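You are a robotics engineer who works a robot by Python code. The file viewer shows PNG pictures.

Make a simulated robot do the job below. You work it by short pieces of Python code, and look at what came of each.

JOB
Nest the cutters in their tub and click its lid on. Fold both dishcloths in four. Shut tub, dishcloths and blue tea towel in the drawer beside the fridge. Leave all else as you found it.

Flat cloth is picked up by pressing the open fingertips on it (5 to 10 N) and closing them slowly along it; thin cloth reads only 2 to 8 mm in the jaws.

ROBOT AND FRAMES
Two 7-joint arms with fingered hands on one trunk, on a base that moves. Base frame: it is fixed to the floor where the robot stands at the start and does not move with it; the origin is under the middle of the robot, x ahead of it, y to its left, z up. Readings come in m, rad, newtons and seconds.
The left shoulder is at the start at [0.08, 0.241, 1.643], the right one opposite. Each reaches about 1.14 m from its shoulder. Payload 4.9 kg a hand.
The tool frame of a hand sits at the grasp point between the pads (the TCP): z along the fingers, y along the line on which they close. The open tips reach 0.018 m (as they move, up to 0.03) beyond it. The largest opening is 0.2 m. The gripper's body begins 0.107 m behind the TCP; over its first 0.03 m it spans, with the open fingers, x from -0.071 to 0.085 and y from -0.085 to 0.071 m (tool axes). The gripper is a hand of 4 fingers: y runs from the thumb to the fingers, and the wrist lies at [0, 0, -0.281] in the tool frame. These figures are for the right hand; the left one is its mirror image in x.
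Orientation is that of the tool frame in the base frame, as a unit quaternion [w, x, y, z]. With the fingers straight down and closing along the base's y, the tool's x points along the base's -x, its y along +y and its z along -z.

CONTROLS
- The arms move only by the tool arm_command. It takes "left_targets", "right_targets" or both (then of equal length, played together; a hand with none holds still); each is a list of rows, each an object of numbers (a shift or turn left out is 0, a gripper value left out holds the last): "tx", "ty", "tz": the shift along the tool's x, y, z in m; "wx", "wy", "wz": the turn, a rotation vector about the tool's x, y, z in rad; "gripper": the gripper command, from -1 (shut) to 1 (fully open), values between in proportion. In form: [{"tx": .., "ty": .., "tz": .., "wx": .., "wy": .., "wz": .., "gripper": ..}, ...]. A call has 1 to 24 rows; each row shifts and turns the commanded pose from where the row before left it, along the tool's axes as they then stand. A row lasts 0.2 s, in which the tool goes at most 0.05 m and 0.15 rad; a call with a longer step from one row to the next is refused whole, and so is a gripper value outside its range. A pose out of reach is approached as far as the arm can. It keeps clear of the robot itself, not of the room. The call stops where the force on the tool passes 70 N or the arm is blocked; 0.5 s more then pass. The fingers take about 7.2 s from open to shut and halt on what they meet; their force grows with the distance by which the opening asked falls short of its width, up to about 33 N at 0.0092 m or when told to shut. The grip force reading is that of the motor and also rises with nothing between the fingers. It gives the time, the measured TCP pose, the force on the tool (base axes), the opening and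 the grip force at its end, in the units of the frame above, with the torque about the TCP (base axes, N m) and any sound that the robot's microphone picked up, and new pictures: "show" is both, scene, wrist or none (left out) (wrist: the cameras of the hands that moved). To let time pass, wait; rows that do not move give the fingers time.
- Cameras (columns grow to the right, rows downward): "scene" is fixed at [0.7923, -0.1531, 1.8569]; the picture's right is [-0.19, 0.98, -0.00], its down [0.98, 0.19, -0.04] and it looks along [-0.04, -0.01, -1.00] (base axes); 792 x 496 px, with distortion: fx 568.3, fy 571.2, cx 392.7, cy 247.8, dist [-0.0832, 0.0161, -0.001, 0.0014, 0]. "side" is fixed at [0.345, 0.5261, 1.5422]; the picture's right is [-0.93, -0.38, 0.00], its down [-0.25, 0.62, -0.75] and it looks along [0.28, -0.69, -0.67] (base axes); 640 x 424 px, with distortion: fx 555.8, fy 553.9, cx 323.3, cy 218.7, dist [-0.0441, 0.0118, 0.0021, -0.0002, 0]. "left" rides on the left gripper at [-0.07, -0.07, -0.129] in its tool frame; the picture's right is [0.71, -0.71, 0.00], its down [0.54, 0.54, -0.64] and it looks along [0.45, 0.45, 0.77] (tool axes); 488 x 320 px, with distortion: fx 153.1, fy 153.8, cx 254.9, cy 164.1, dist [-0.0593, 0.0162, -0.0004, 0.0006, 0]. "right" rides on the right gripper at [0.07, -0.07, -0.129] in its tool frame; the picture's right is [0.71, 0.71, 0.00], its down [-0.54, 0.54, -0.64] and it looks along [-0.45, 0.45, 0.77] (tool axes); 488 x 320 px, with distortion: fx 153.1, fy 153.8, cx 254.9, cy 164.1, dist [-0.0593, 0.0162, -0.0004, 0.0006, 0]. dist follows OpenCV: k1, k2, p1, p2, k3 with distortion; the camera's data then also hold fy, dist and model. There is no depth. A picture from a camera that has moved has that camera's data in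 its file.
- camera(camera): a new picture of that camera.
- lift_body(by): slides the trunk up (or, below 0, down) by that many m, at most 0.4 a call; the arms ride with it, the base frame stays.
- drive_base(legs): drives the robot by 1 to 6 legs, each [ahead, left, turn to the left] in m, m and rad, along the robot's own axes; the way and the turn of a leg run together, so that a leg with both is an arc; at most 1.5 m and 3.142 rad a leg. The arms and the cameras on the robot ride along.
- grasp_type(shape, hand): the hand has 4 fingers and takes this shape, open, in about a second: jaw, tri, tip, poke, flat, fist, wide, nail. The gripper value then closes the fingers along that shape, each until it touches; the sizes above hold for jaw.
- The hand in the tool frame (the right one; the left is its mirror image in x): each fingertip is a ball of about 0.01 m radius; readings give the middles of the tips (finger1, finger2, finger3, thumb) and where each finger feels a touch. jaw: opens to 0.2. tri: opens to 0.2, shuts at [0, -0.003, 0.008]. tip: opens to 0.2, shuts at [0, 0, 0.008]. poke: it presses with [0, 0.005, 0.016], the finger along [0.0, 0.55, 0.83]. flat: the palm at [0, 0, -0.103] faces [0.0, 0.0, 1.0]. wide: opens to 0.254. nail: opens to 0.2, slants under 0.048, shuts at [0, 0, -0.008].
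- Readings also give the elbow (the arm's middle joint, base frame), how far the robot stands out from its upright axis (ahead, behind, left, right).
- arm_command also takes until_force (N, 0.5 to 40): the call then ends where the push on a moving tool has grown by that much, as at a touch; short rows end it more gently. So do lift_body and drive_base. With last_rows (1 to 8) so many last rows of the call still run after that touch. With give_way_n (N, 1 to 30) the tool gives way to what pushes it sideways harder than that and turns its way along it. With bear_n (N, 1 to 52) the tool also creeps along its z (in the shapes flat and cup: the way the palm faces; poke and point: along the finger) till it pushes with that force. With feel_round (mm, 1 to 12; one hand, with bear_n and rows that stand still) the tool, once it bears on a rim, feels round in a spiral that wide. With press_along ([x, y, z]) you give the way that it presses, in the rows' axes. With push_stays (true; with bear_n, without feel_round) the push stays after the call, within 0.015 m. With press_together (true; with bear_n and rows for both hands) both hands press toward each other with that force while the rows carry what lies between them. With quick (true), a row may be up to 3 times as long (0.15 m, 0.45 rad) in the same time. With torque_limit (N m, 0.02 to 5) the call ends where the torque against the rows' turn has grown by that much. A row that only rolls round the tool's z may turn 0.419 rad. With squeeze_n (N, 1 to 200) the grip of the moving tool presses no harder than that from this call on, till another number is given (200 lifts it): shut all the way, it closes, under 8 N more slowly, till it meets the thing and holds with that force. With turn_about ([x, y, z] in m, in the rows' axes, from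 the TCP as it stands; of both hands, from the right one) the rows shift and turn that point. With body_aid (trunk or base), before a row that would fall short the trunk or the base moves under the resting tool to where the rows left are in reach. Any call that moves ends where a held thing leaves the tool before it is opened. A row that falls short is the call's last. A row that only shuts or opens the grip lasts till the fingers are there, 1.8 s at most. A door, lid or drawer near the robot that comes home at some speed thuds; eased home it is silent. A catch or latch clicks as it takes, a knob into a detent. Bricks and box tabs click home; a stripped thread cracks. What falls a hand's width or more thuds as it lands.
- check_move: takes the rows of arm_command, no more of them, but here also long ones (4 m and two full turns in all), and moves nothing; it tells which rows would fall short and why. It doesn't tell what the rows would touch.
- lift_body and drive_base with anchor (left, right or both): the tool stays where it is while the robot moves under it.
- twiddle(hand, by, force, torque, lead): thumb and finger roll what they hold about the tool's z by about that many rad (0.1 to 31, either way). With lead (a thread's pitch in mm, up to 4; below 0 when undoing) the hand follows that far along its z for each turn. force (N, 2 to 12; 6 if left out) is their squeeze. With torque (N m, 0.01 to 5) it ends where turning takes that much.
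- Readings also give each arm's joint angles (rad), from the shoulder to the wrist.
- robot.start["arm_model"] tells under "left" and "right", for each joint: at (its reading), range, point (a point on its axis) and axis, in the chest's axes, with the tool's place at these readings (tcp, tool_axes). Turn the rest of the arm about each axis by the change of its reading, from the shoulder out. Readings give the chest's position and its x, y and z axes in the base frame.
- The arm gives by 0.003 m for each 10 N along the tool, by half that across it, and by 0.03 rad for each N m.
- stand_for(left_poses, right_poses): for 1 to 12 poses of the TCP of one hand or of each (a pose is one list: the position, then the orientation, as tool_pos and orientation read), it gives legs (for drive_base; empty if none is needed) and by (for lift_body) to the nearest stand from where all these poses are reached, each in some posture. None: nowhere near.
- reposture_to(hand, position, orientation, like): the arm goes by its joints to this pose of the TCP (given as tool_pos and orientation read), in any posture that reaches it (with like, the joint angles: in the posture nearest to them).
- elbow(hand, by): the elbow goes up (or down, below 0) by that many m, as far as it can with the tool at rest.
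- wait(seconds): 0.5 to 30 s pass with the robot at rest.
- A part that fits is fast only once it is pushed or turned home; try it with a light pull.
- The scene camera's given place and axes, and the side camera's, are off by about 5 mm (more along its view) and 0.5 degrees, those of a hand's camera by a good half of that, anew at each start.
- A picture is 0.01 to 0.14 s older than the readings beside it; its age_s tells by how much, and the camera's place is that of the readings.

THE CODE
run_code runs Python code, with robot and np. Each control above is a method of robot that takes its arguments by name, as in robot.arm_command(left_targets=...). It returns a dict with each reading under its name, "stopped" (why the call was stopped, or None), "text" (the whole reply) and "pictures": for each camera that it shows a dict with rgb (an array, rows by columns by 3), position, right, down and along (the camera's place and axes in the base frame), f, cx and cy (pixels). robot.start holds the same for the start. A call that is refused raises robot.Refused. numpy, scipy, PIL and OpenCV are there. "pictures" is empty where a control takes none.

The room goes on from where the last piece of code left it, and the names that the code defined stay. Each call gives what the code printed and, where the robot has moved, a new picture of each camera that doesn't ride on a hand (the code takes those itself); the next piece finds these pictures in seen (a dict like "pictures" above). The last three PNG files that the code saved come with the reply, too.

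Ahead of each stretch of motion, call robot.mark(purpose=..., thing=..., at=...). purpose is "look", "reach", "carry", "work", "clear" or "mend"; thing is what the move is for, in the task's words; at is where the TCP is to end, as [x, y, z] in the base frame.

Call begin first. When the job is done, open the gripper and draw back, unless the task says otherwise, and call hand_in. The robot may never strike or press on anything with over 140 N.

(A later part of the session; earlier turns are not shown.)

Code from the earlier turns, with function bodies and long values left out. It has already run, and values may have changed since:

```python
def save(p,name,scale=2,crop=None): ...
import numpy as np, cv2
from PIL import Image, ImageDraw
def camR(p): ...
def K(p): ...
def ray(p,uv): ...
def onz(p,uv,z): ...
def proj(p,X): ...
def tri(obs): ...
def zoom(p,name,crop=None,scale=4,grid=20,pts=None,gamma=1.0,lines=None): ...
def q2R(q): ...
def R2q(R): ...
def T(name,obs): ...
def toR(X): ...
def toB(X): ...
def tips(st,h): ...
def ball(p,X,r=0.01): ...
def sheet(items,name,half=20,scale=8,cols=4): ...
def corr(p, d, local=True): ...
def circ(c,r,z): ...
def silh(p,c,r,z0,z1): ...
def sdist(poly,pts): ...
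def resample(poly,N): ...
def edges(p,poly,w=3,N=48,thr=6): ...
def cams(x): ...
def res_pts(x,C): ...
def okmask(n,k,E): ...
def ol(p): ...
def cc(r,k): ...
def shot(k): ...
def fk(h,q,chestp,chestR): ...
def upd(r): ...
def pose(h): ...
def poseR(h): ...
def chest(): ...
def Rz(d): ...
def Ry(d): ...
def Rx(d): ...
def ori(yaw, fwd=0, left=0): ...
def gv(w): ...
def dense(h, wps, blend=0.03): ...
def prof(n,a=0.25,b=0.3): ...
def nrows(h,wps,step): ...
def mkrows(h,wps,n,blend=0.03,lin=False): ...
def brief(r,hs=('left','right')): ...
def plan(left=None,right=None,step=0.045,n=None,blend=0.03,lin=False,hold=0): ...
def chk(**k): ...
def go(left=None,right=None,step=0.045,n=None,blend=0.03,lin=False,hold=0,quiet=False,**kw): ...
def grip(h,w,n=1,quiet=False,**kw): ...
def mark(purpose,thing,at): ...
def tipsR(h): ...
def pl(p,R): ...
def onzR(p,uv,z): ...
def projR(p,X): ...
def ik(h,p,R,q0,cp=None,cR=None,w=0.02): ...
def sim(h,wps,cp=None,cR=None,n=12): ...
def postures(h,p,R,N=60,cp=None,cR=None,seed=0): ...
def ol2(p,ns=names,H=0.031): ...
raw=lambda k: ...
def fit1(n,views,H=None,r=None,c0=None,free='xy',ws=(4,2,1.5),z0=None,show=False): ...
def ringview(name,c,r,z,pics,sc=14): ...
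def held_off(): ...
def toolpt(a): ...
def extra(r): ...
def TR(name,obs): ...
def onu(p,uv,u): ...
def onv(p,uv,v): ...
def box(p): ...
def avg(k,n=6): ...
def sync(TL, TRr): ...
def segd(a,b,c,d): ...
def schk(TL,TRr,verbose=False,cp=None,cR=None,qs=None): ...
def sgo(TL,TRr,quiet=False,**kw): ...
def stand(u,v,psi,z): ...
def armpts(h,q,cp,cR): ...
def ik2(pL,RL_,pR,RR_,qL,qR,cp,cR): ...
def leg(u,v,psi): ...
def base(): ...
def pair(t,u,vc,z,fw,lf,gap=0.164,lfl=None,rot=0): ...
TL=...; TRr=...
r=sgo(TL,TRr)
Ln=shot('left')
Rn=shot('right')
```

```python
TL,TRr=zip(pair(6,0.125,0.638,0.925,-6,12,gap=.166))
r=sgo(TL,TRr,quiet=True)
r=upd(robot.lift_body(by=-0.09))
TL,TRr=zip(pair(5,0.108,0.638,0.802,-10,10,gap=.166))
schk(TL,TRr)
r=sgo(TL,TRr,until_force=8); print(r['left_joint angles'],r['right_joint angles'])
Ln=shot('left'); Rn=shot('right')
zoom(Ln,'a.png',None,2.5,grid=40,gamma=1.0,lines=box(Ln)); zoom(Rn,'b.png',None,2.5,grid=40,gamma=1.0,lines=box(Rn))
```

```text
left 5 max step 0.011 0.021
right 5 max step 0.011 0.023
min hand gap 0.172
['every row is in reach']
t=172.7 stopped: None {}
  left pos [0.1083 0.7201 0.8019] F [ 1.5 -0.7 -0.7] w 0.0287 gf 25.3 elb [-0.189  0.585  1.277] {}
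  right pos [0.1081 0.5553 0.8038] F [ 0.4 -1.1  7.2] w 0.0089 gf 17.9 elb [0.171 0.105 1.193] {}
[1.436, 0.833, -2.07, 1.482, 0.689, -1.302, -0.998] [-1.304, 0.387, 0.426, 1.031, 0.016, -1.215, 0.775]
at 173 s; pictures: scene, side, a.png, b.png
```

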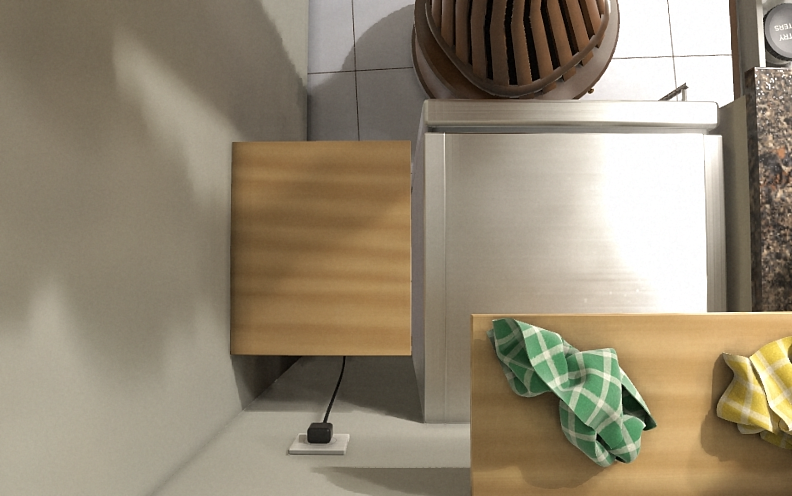

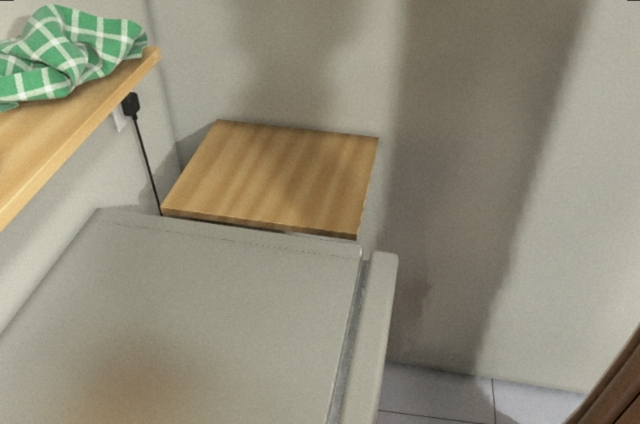

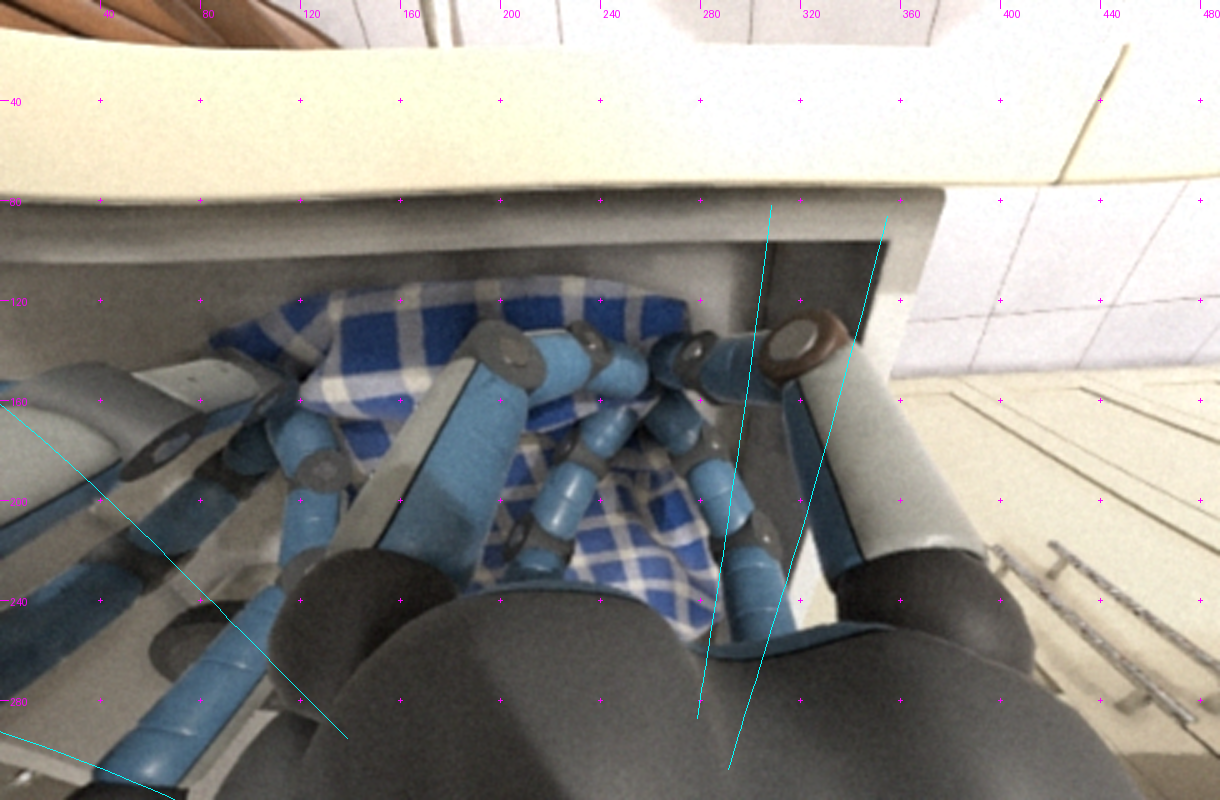

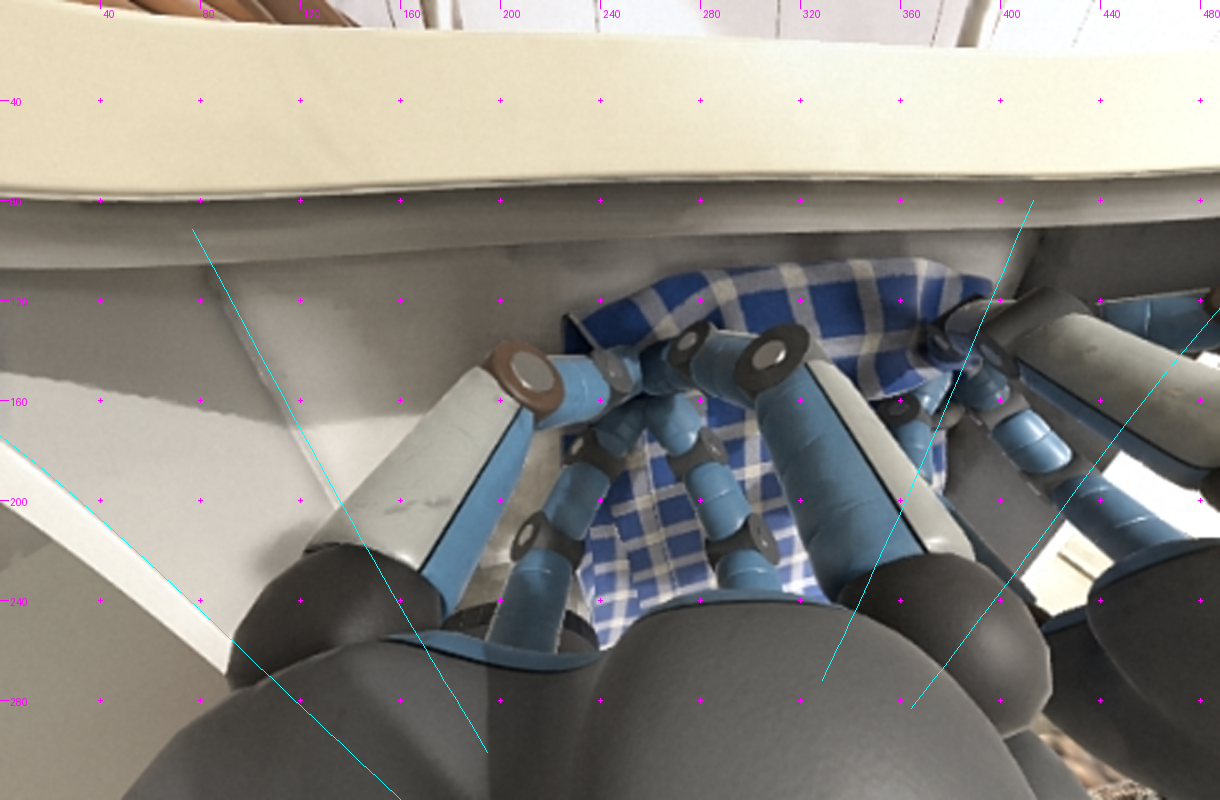

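```python
mark('clear','blue tea towel',(0.15,0.54,1.0))
pL,_=poseR('left'); pR,_=poseR('right')
TL=[(2,pL+[.002,-.002,.004],None,0.045),(8,pL+[.004,-.003,.012]),(16,(0.15,0.70,1.0),ori(-135,0,0))]
TRr=[(2,pR+[.002,-.002,.004],None,0.045),(8,pR+[.004,-.004,.012]),(16,(0.17,0.50,1.0),ori(-45,0,5))]
schk(TL,TRr)
r=sgo(TL,TRr)
Ln=shot('left'); Rn=shot('right')
zoom(Ln,'a.png',(60,0,400,240),4,grid=40,gamma=1.2); zoom(Rn,'b.png',(100,0,440,240),4,grid=40,gamma=1.2)
```

```text
left 16 max step 0.035 0.034
right 16 max step 0.036 0.035
min hand gap 0.17
['every row is in reach']
t=176.4 stopped: None {}
  left pos [0.1503 0.7011 1.0001] F [ 1.2 -1.3 -0.1] w 0.0445 gf 0.1 elb [-0.25   0.604  1.331] {}
  right pos [0.1703 0.4993 0.9974] F [-0.4 -0.2  0.1] w 0.045 gf 0.1 elb [0.179 0.067 1.175] {}
at 176 s; pictures: scene, side, a.png, b.png
```

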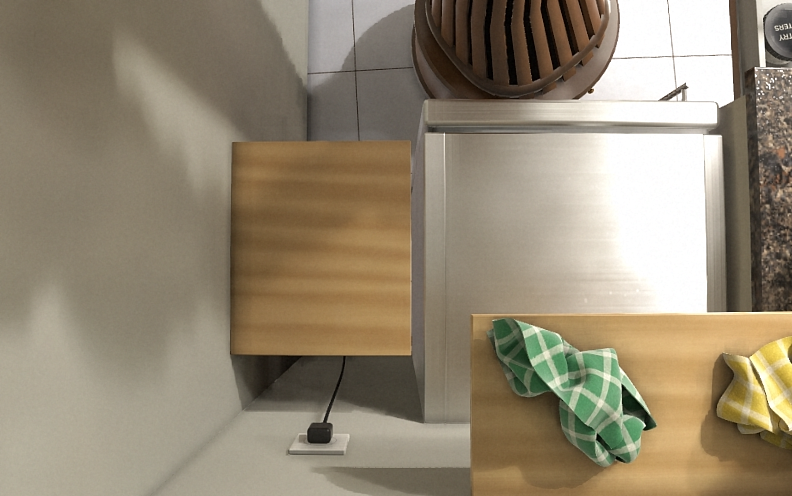

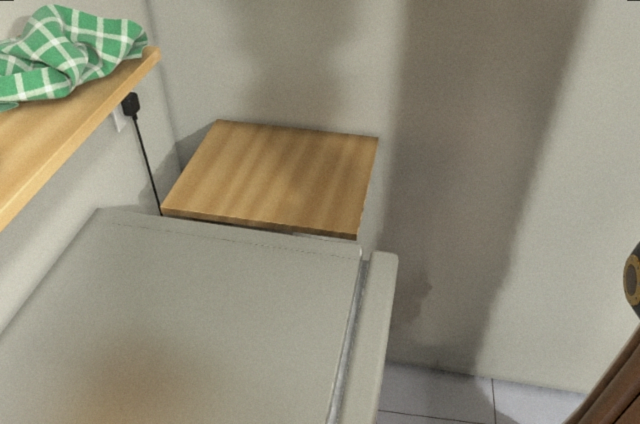

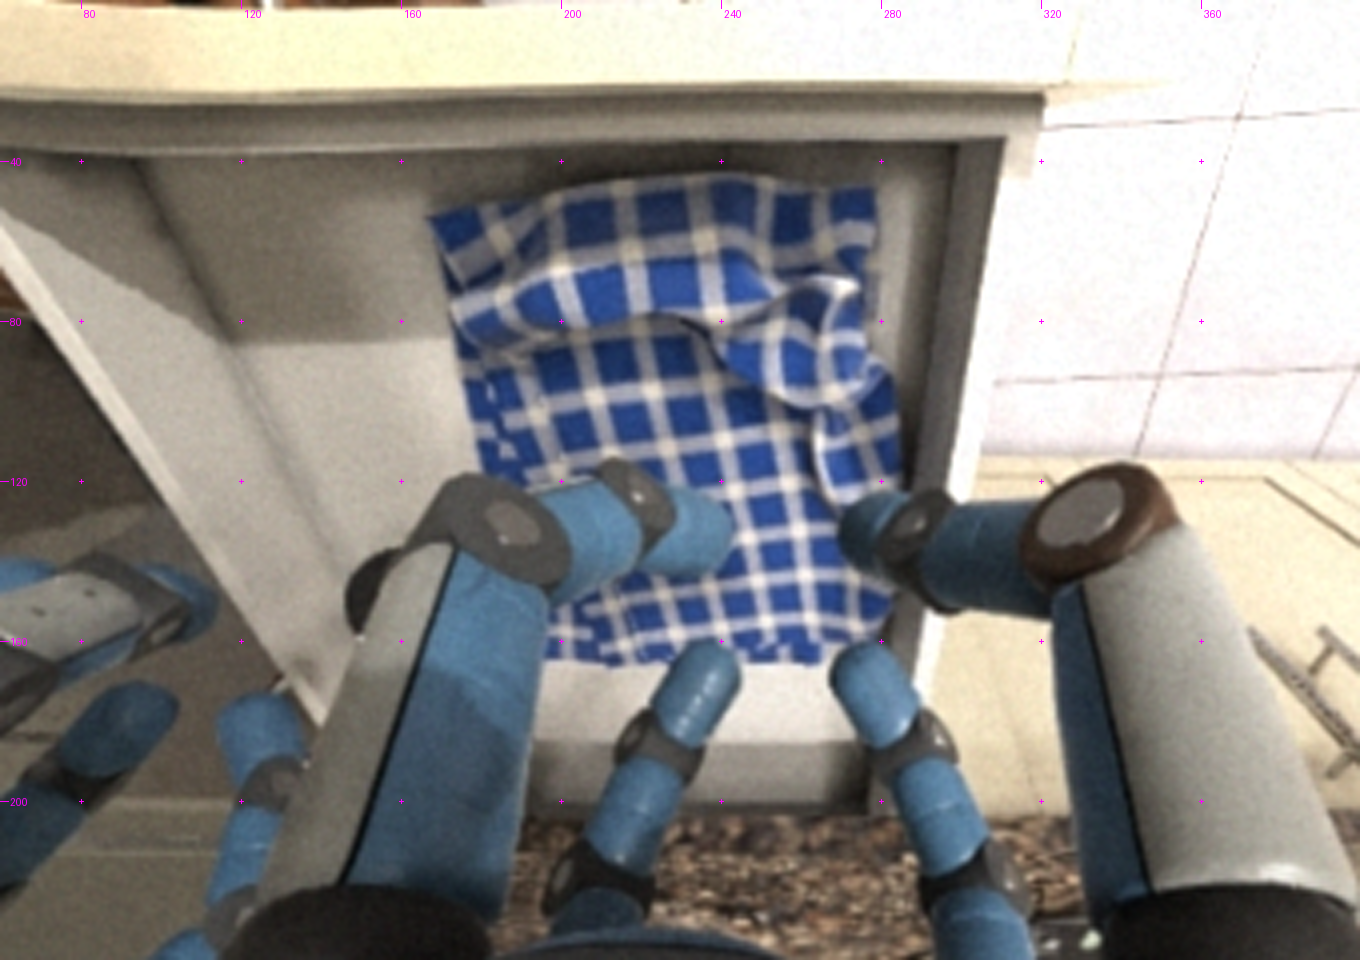

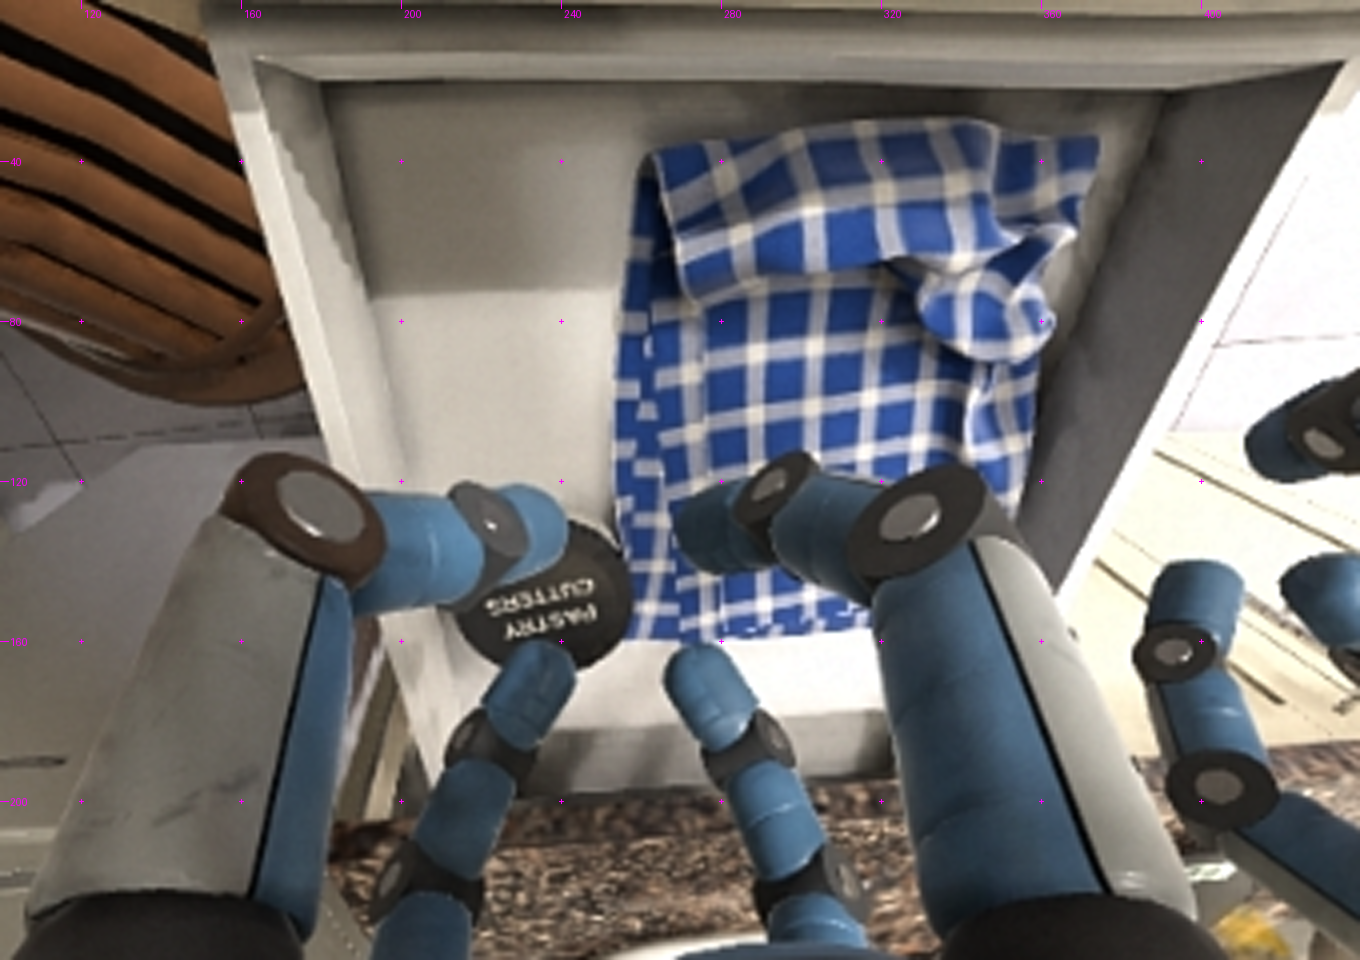

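```python
S=avg('scene',10); D=avg('side',10)
zoom(S,'a.png',(478,305,668,478),7,grid=20,gamma=0.8)
zoom(D,'b.png',(0,0,170,125),8,grid=20,gamma=0.9)
zoom(S,'c.png',(700,325,792,465),9,grid=20,gamma=1.2)
Sg,Dg=S,D
```

```text
at 176 s; pictures: a.png, b.png, c.png
```

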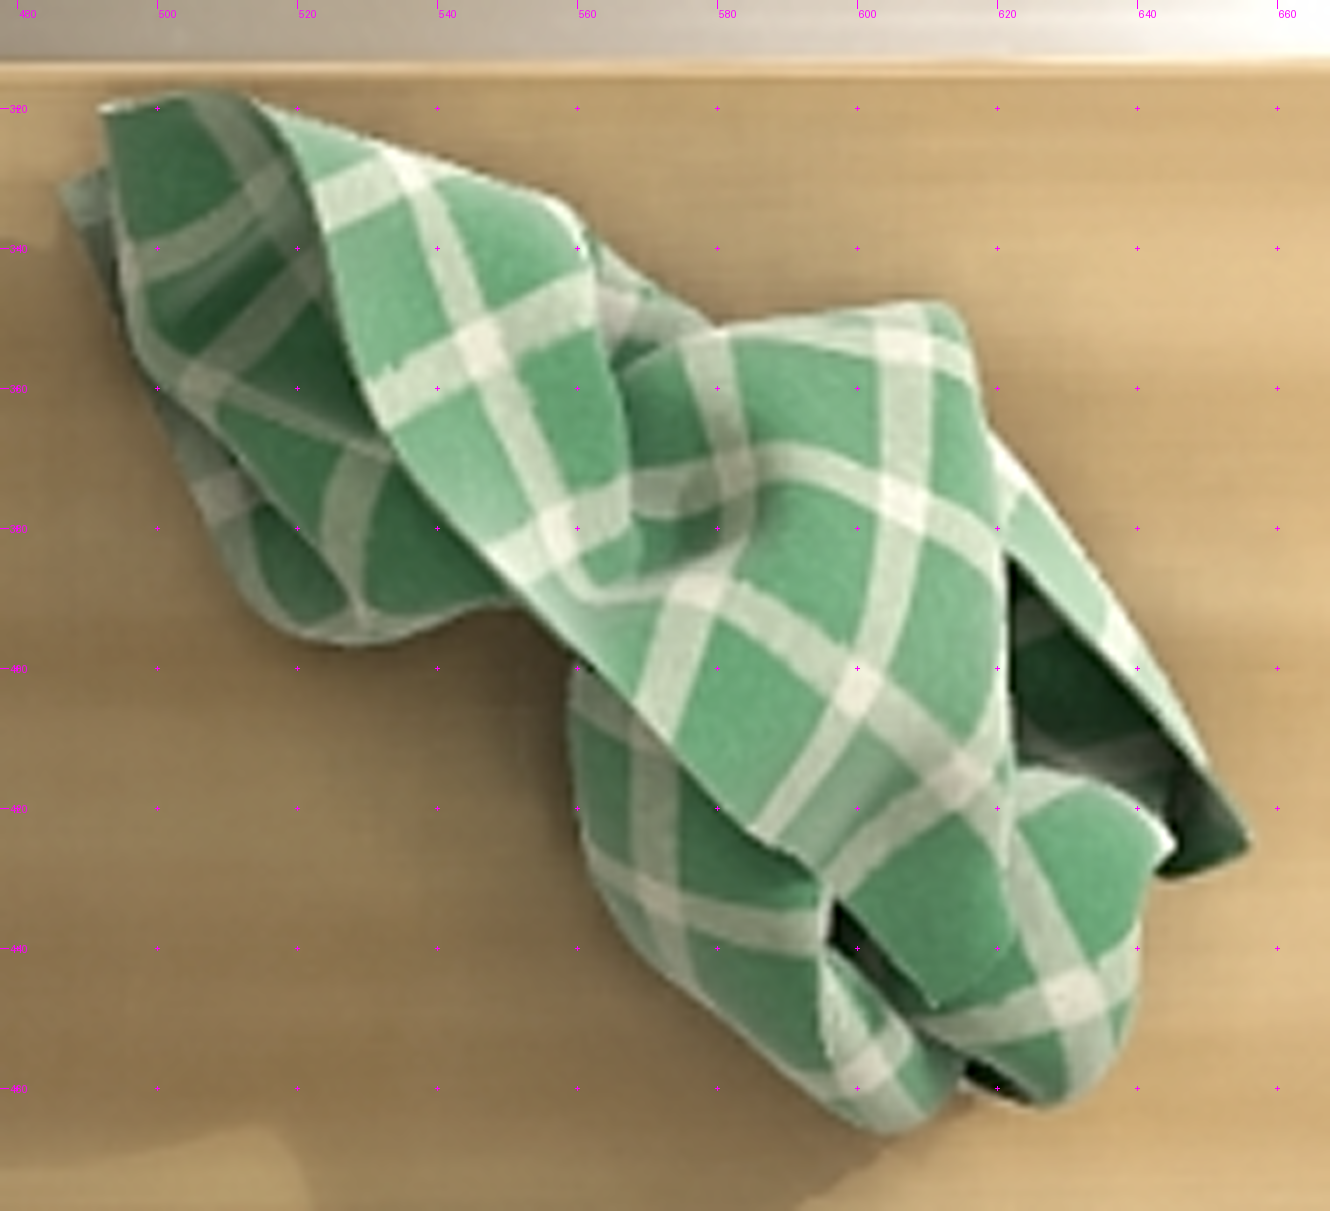

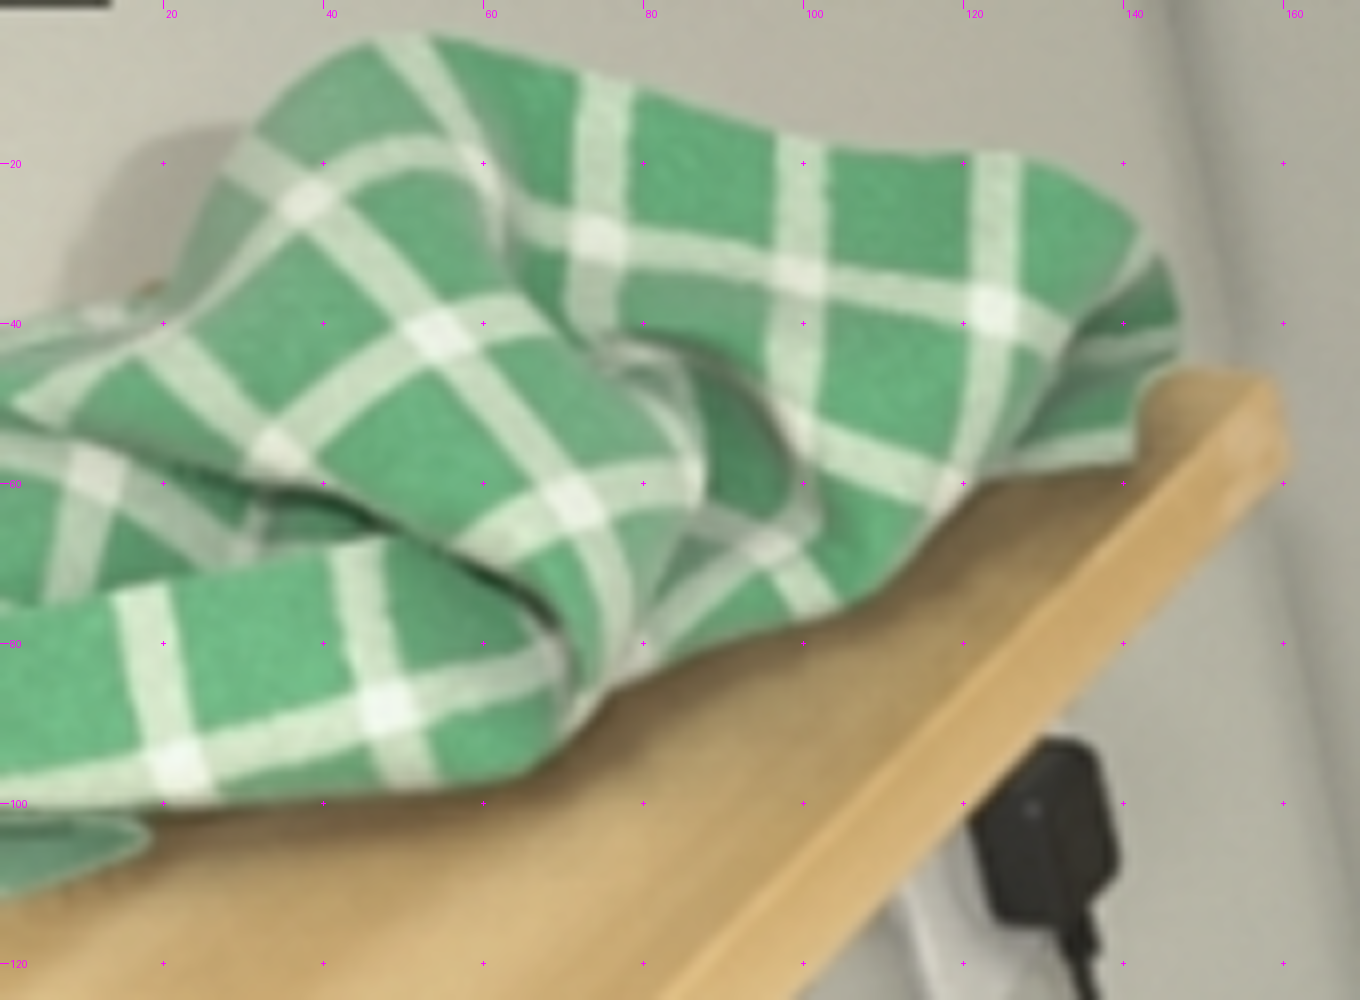

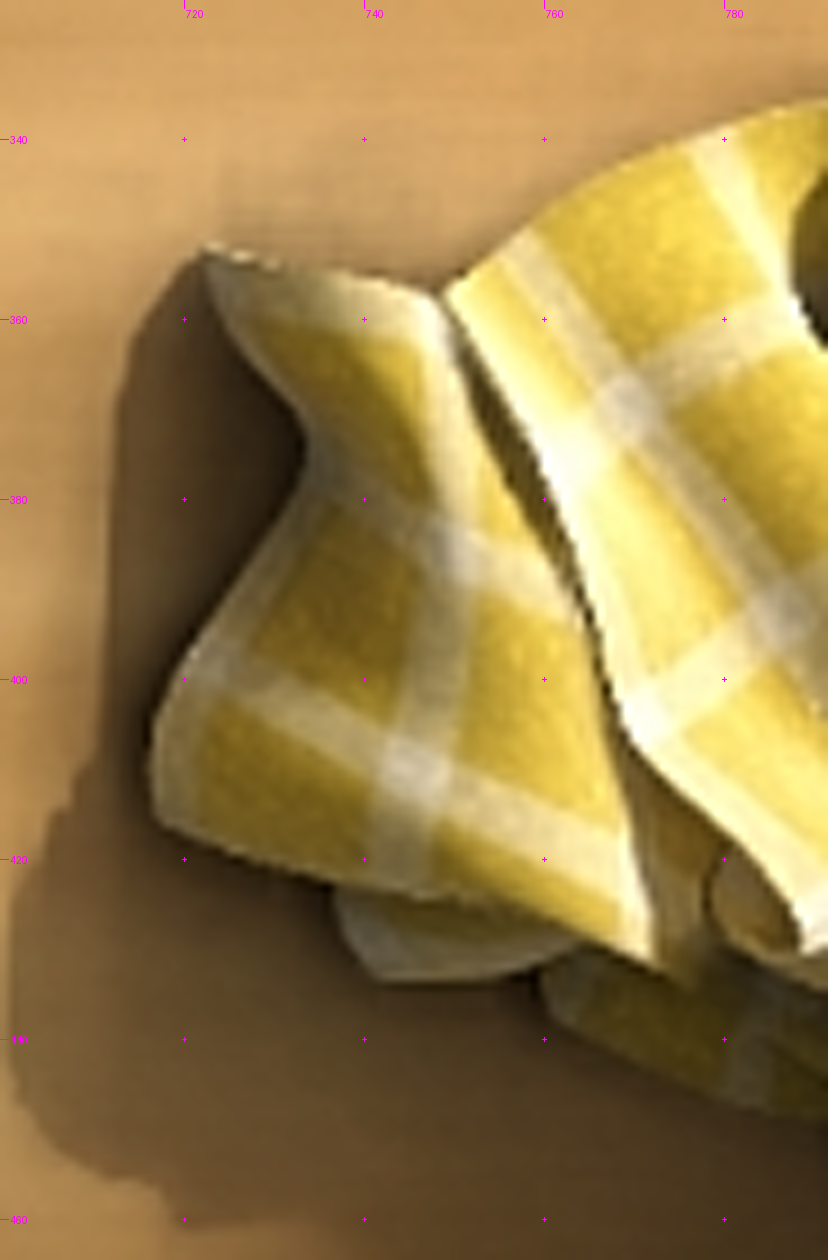

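```python
for nm,s_,d_ in [('x1',(536,330),(124,38)),('x2',(546,354),(99,34)),('x3',(557,381),(75,30)),('e2',(523,334),(124.5,19)),('e3',(531,362),(100,17)),('e4',(548,385),(75.5,9)),
                 ('y1',(578,388),(60,21)),('y2',(599,402),(37.5,25)),('y3',(606,377),(54,42)),('y4',(607,355),(71,62)),('y5',(614,415),(20,42)),
                 ('A?',(492,320),(147,42)),('D?',(486,332),(141,57)),('D2?',(486,332),(146,46)),('e1',(507,318.5),(143,30))]:
    TR(nm,[(Sg,s_),(Dg,d_)])
def epi(p,uv,q,zs): return [np.round(projR(q,onzR(p,uv,z)),0) for z in zs]
zs=(1.21,1.22,1.23,1.24,1.25,1.26)
print('A',epi(Sg,(492,320),Dg,zs)); print('D',epi(Sg,(486,332),Dg,zs)); print('B',epi(Sg,(611,448),Dg,zs)); print('C',epi(Sg,(656,425),Dg,zs))
print(onzR(Sg,(611,448),1.24),onzR(Sg,(656,425),1.21),onzR(Sg,(722,352),1.23),onzR(Sg,(749,357),1.24))
```

```text
x1 [ 0.812  -0.1486  1.2467] [array([-0.6, -1.1]), array([-1.1, -0.1])]
x2 [ 0.8377 -0.1392  1.2538] [array([-0.1, -0.1]), array([-0.1, -0. ])]
x3 [ 0.8641 -0.1301  1.261 ] [array([-0.6, -0.9]), array([-1. , -0.1])]
e2 [ 0.8149 -0.1661  1.2638] [array([-0.2, -0.4]), array([-0.4, -0. ])]
e3 [ 0.8434 -0.1587  1.2672] [array([-0.2, -0.4]), array([-0.4, -0. ])]
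e4 [ 0.8646 -0.1447  1.2813] [array([-0.2, -0.3]), array([-0.3, -0. ])]
y1 [ 0.8681 -0.1135  1.2789] [array([-0.5, -0.7]), array([-0.8, -0.1])]
y2 [ 0.8826 -0.0924  1.2817] [array([-0.1, -0.2]), array([-0.2, -0. ])]
y3 [ 0.8595 -0.0805  1.2682] [array([-0.5, -0.7]), array([-0.8, -0.1])]
y4 [ 0.8394 -0.0723  1.2492] [array([-0.6, -0.9]), array([-1. , -0.1])]
y5 [ 0.8985 -0.0726  1.2688] [array([-0.8, -1.1]), array([-1.3, -0.3])]
A? [ 0.8044 -0.1912  1.2228] [array([0., 0.]), array([0., 0.])]
D? [ 0.8201 -0.1942  1.1984] [array([-0.1, -0.2]), array([-0.2, -0. ])]
D2? [ 0.8153 -0.1981  1.2132] [array([-1.5, -3. ]), array([-2.8, -0.1])]
e1 [ 0.8003 -0.1791  1.245 ] [array([-0.3, -0.5]), array([-0.5, -0. ])]
A [array([147.,  52.]), array([147.,  44.]), array([147.,  36.]), array([147.,  29.]), array([146.,  21.]), array([146.,  13.])]
D [array([140.,  49.]), array([140.,  41.]), array([140.,  34.]), array([140.,  26.]), array([139.,  18.]), array([139.,  10.])]
B [array([-14.,  91.]), array([-13.,  83.]), array([-12.,  74.]), array([-10.,  65.]), array([-9., 56.]), array([-8., 47.])]
C [array([-24., 116.]), array([-23., 107.]), array([-22.,  97.]), array([-20.,  88.]), array([-19.,  78.]), array([-18.,  68.])]
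[ 0.9432 -0.0638  1.24  ] [0.9276 0.0005 1.21  ] [0.8423 0.068  1.23  ] [0.8469 0.0936 1.24  ]
at 176 s; pictures: none, as the robot has not moved
```

```python
mark('reach','green dishcloth',(0.62,-0.19,1.29))
r=upd(robot.lift_body(by=0.18))
b,psi,_=base()
def loc(x,y,z): return np.r_[b,0]+Rz(psi)@np.array([x,y,z])
WRk=[(loc(0.55,-0.22,1.29),Rz(psi)@ori(-45,50),0.04)]
WLk=[(loc(0.35,0.29,1.06),Rz(psi)@ori(-135,15),0.04)]
print(WRk[0][0],WLk[0][0])
TL=[(18,*WLk[0])]; TRr=[(8,(0.40,0.33,1.23),Rz(20)@ori(-45,22)),(18,*WRk[0])]
schk(TL,TRr,6)
```

```text
[0.5911 0.2087 1.29  ] [0.1221 0.4918 1.06  ]
left 18 max step 0.02 0.059
right 18 max step 0.048 0.087
min hand gap 0.211
['left hand would fall short: row 15, 16, 17 (row 15: joint 1, 3 at its end (1 is at the shoulder); short by 0.005 m and 0.017 rad; the last pose is in reach with the trunk moved by -0.1 m; with body_aid the robot looks for a place from which the rows are in reach)']
6  [0.14 0.65 1.15] [ 1.7  0.9 -2.1  2.   0.7 -1.5 -0.7] 0.00 el [-0.28  0.56  1.47] | [0.34 0.37 1.21] [-1.2  0.   0.4  2.  -0.3 -1.9  0.3] 0.00 el [ 0.23 -0.04  1.33] | 0.33
12  [0.13 0.55 1.09] [ 1.9  0.9 -2.4  2.1  0.4 -1.3 -0.2] 0.00 el [-0.32  0.51  1.46] | [0.5  0.26 1.26] [-1.2 -0.3  0.6  2.3 -0.3 -1.6 -0. ] 0.00 el [ 0.28 -0.19  1.34] | 0.45
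18  [0.12 0.49 1.06] [ 1.8  0.9 -2.6  2.1  0.3 -1.2  0.1] 0.18 el [-0.31  0.53  1.47] | [0.59 0.21 1.29] [-1.1 -0.6  0.7  2.4 -0.1 -1.1 -0.1] 0.00 el [ 0.3  -0.31  1.39] | 0.53
at 179 s; pictures: scene, side
```

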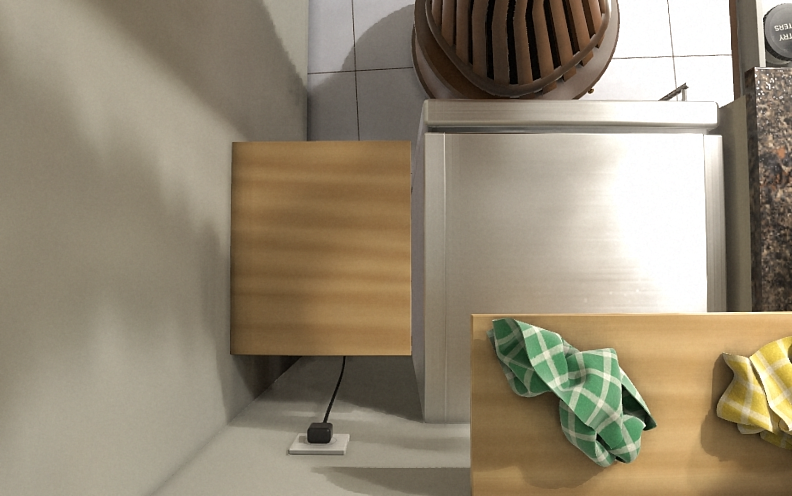

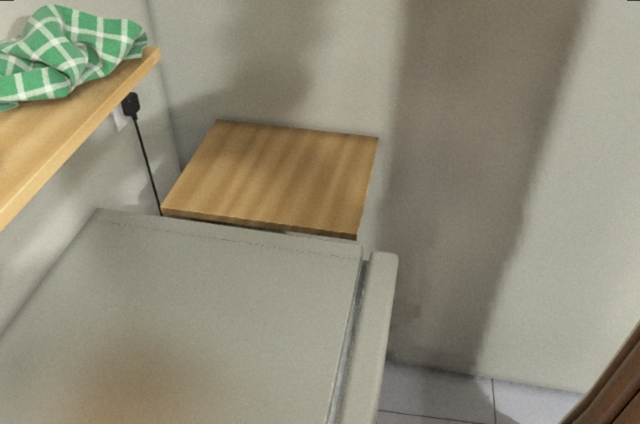

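```python
TL=[(18,loc(0.44,0.27,1.05),Rz(psi)@ori(-135,15),0.04)]
schk(TL,TRr,9)
r=sgo(TL,TRr)
if not r['stopped']:
    Ra=shot('right')
    r=upd(robot.drive_base(legs=[leg(0.06,0.03,0)])); brief(r); print(base(),r['left_joint angles'],r['right_joint angles'])
    Rb=avg('right',3)
    zoom(Ra,'a.png',None,3,grid=40); zoom(Rb,'b.png',None,3,grid=40)
```

```text
left 18 max step 0.018 0.059
right 18 max step 0.048 0.087
min hand gap 0.211
['every row is in reach']
9  [0.18 0.62 1.11] [ 1.7  0.8 -2.1  2.   0.6 -1.4 -0.6] 0.00 el [-0.26  0.53  1.44] | [0.42 0.31 1.24] [-1.2 -0.1  0.5  2.2 -0.3 -1.8  0.1] 0.00 el [ 0.25 -0.1   1.33] | 0.38
18  [0.21 0.53 1.05] [ 1.9  0.7 -2.4  2.   0.2 -1.3 -0.1] 0.00 el [-0.26  0.47  1.4 ] | [0.59 0.21 1.29] [-1.1 -0.6  0.7  2.4 -0.1 -1.1 -0.1] 0.00 el [ 0.3  -0.31  1.39] | 0.51
t=183.2 stopped: None {}
  left pos [0.2065 0.531  1.0511] F [ 1.7 -0.2 -0.5] w 0.0395 gf 0.2 elb [-0.24   0.556  1.455] {}
  right pos [0.5921 0.2104 1.2927] F [-1.5 -1.2 -0.2] w 0.0401 gf 0.0 elb [ 0.292 -0.307  1.384] {}
t=185.6 stopped: None {}
  left pos [0.4947 0.3078 1.0508] F [ 0.6 -1.6  0.5] w 0.0395 gf 0.2 elb [0.153 0.594 1.454] {}
  right pos [ 0.6122 -0.1798  1.2936] F [-1.2  0.6  0. ] w 0.0401 gf 0.1 elb [ 0.063 -0.417  1.384] {}
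(array([0.06  , 0.0346]), np.float64(1.1459155902616458), 1.7717) [1.588, 0.853, -2.423, 2.009, 0.319, -1.176, 0.171] [-1.068, -0.6, 0.644, 2.403, -0.154, -1.168, -0.127]
at 186 s; pictures: scene, side, a.png, b.png
```

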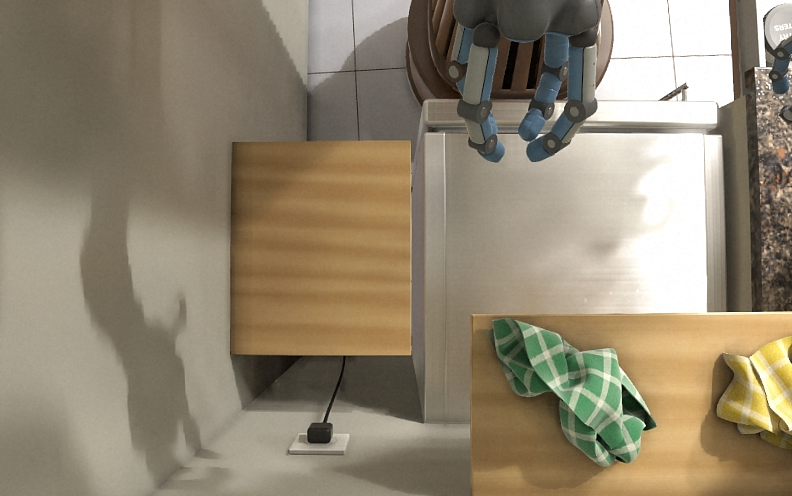

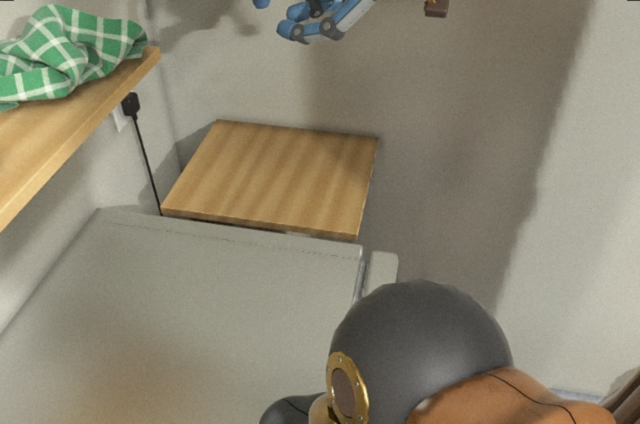

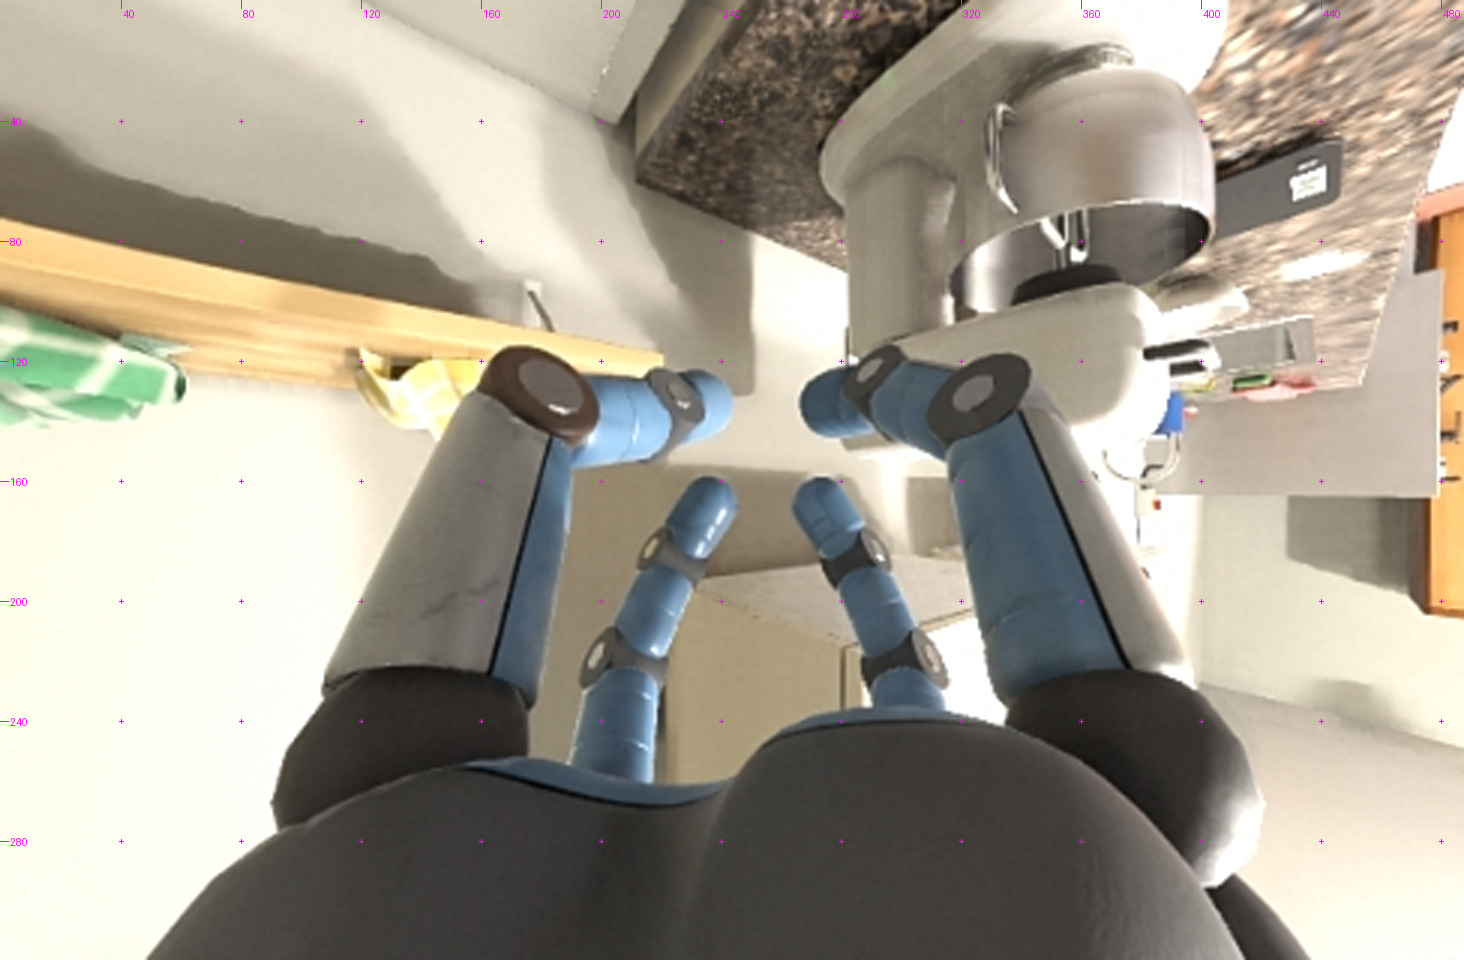

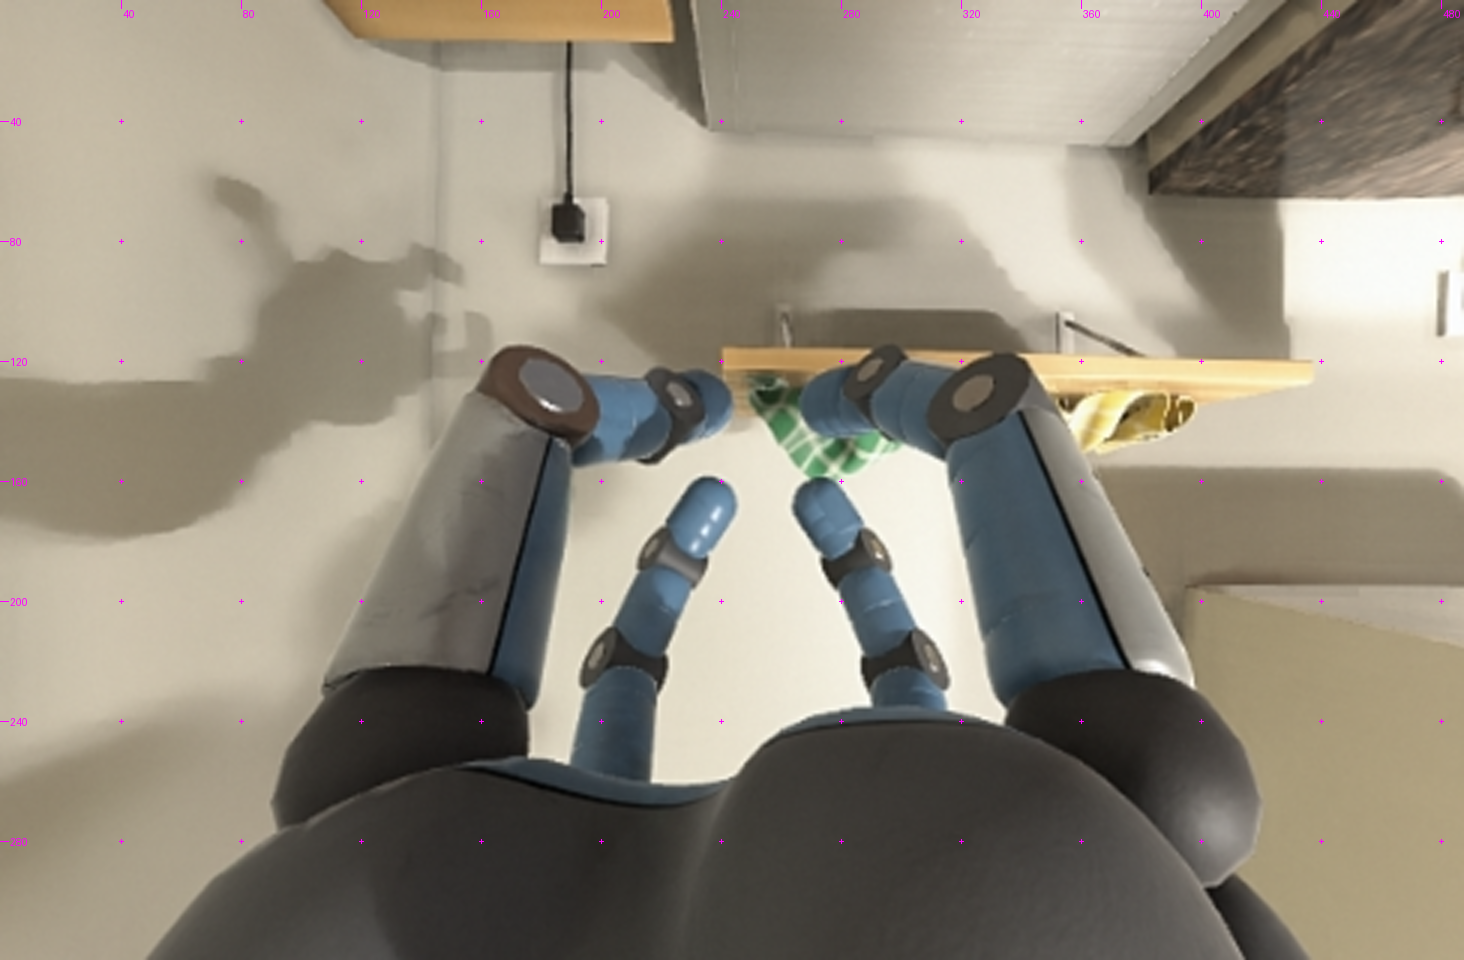

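```python
WRk=[((0.775,-0.185,1.285),ori(-45,50))]
chk(right=WRk); sim('right',WRk,n=3)
mark('reach','green dishcloth',(0.81,-0.185,1.24))
r=go(right=WRk,step=0.035); print(r['right_joint angles'])
Rc=avg('right',8)
def zoomflip(p,name,crop,scale,**k):
    zoom(p,name,crop,scale,**k); Image.open(name).rotate(180).save(name)
zoom(Rc,'a.png',(215,70,375,160),9,grid=10,gamma=0.9)
```

```text
5 rows: every row is in reach
right fingertips at the last pose, as now bent (base frame): [[0.786, -0.016, 1.263], [0.812, -0.011, 1.295], [0.82, -0.052, 1.295], [0.794, -0.057, 1.263]]
[ 0.66 -0.18  1.29] [-1.14 -0.47  0.8   2.3  -0.08 -1.17 -0.24] 0.0 [ 0.1  -0.38  1.36]
[ 0.73 -0.18  1.29] [-1.21 -0.27  1.    2.15 -0.03 -1.16 -0.45] 0.0 [ 0.14 -0.31  1.34]
[ 0.78 -0.18  1.28] [-1.19 -0.08  1.11  2.05 -0.03 -1.15 -0.66] 0.0 [ 0.17 -0.23  1.33]
t=187.3 stopped: None {}
  right pos [ 0.7755 -0.1861  1.285 ] F [-1.3 -0.6 -0.1] w 0.0401 gf 0.0 elb [ 0.172 -0.251  1.326] {}
[-1.262, -0.117, 1.157, 2.065, -0.028, -1.152, -0.613]
at 187 s; pictures: scene, side, a.png
```

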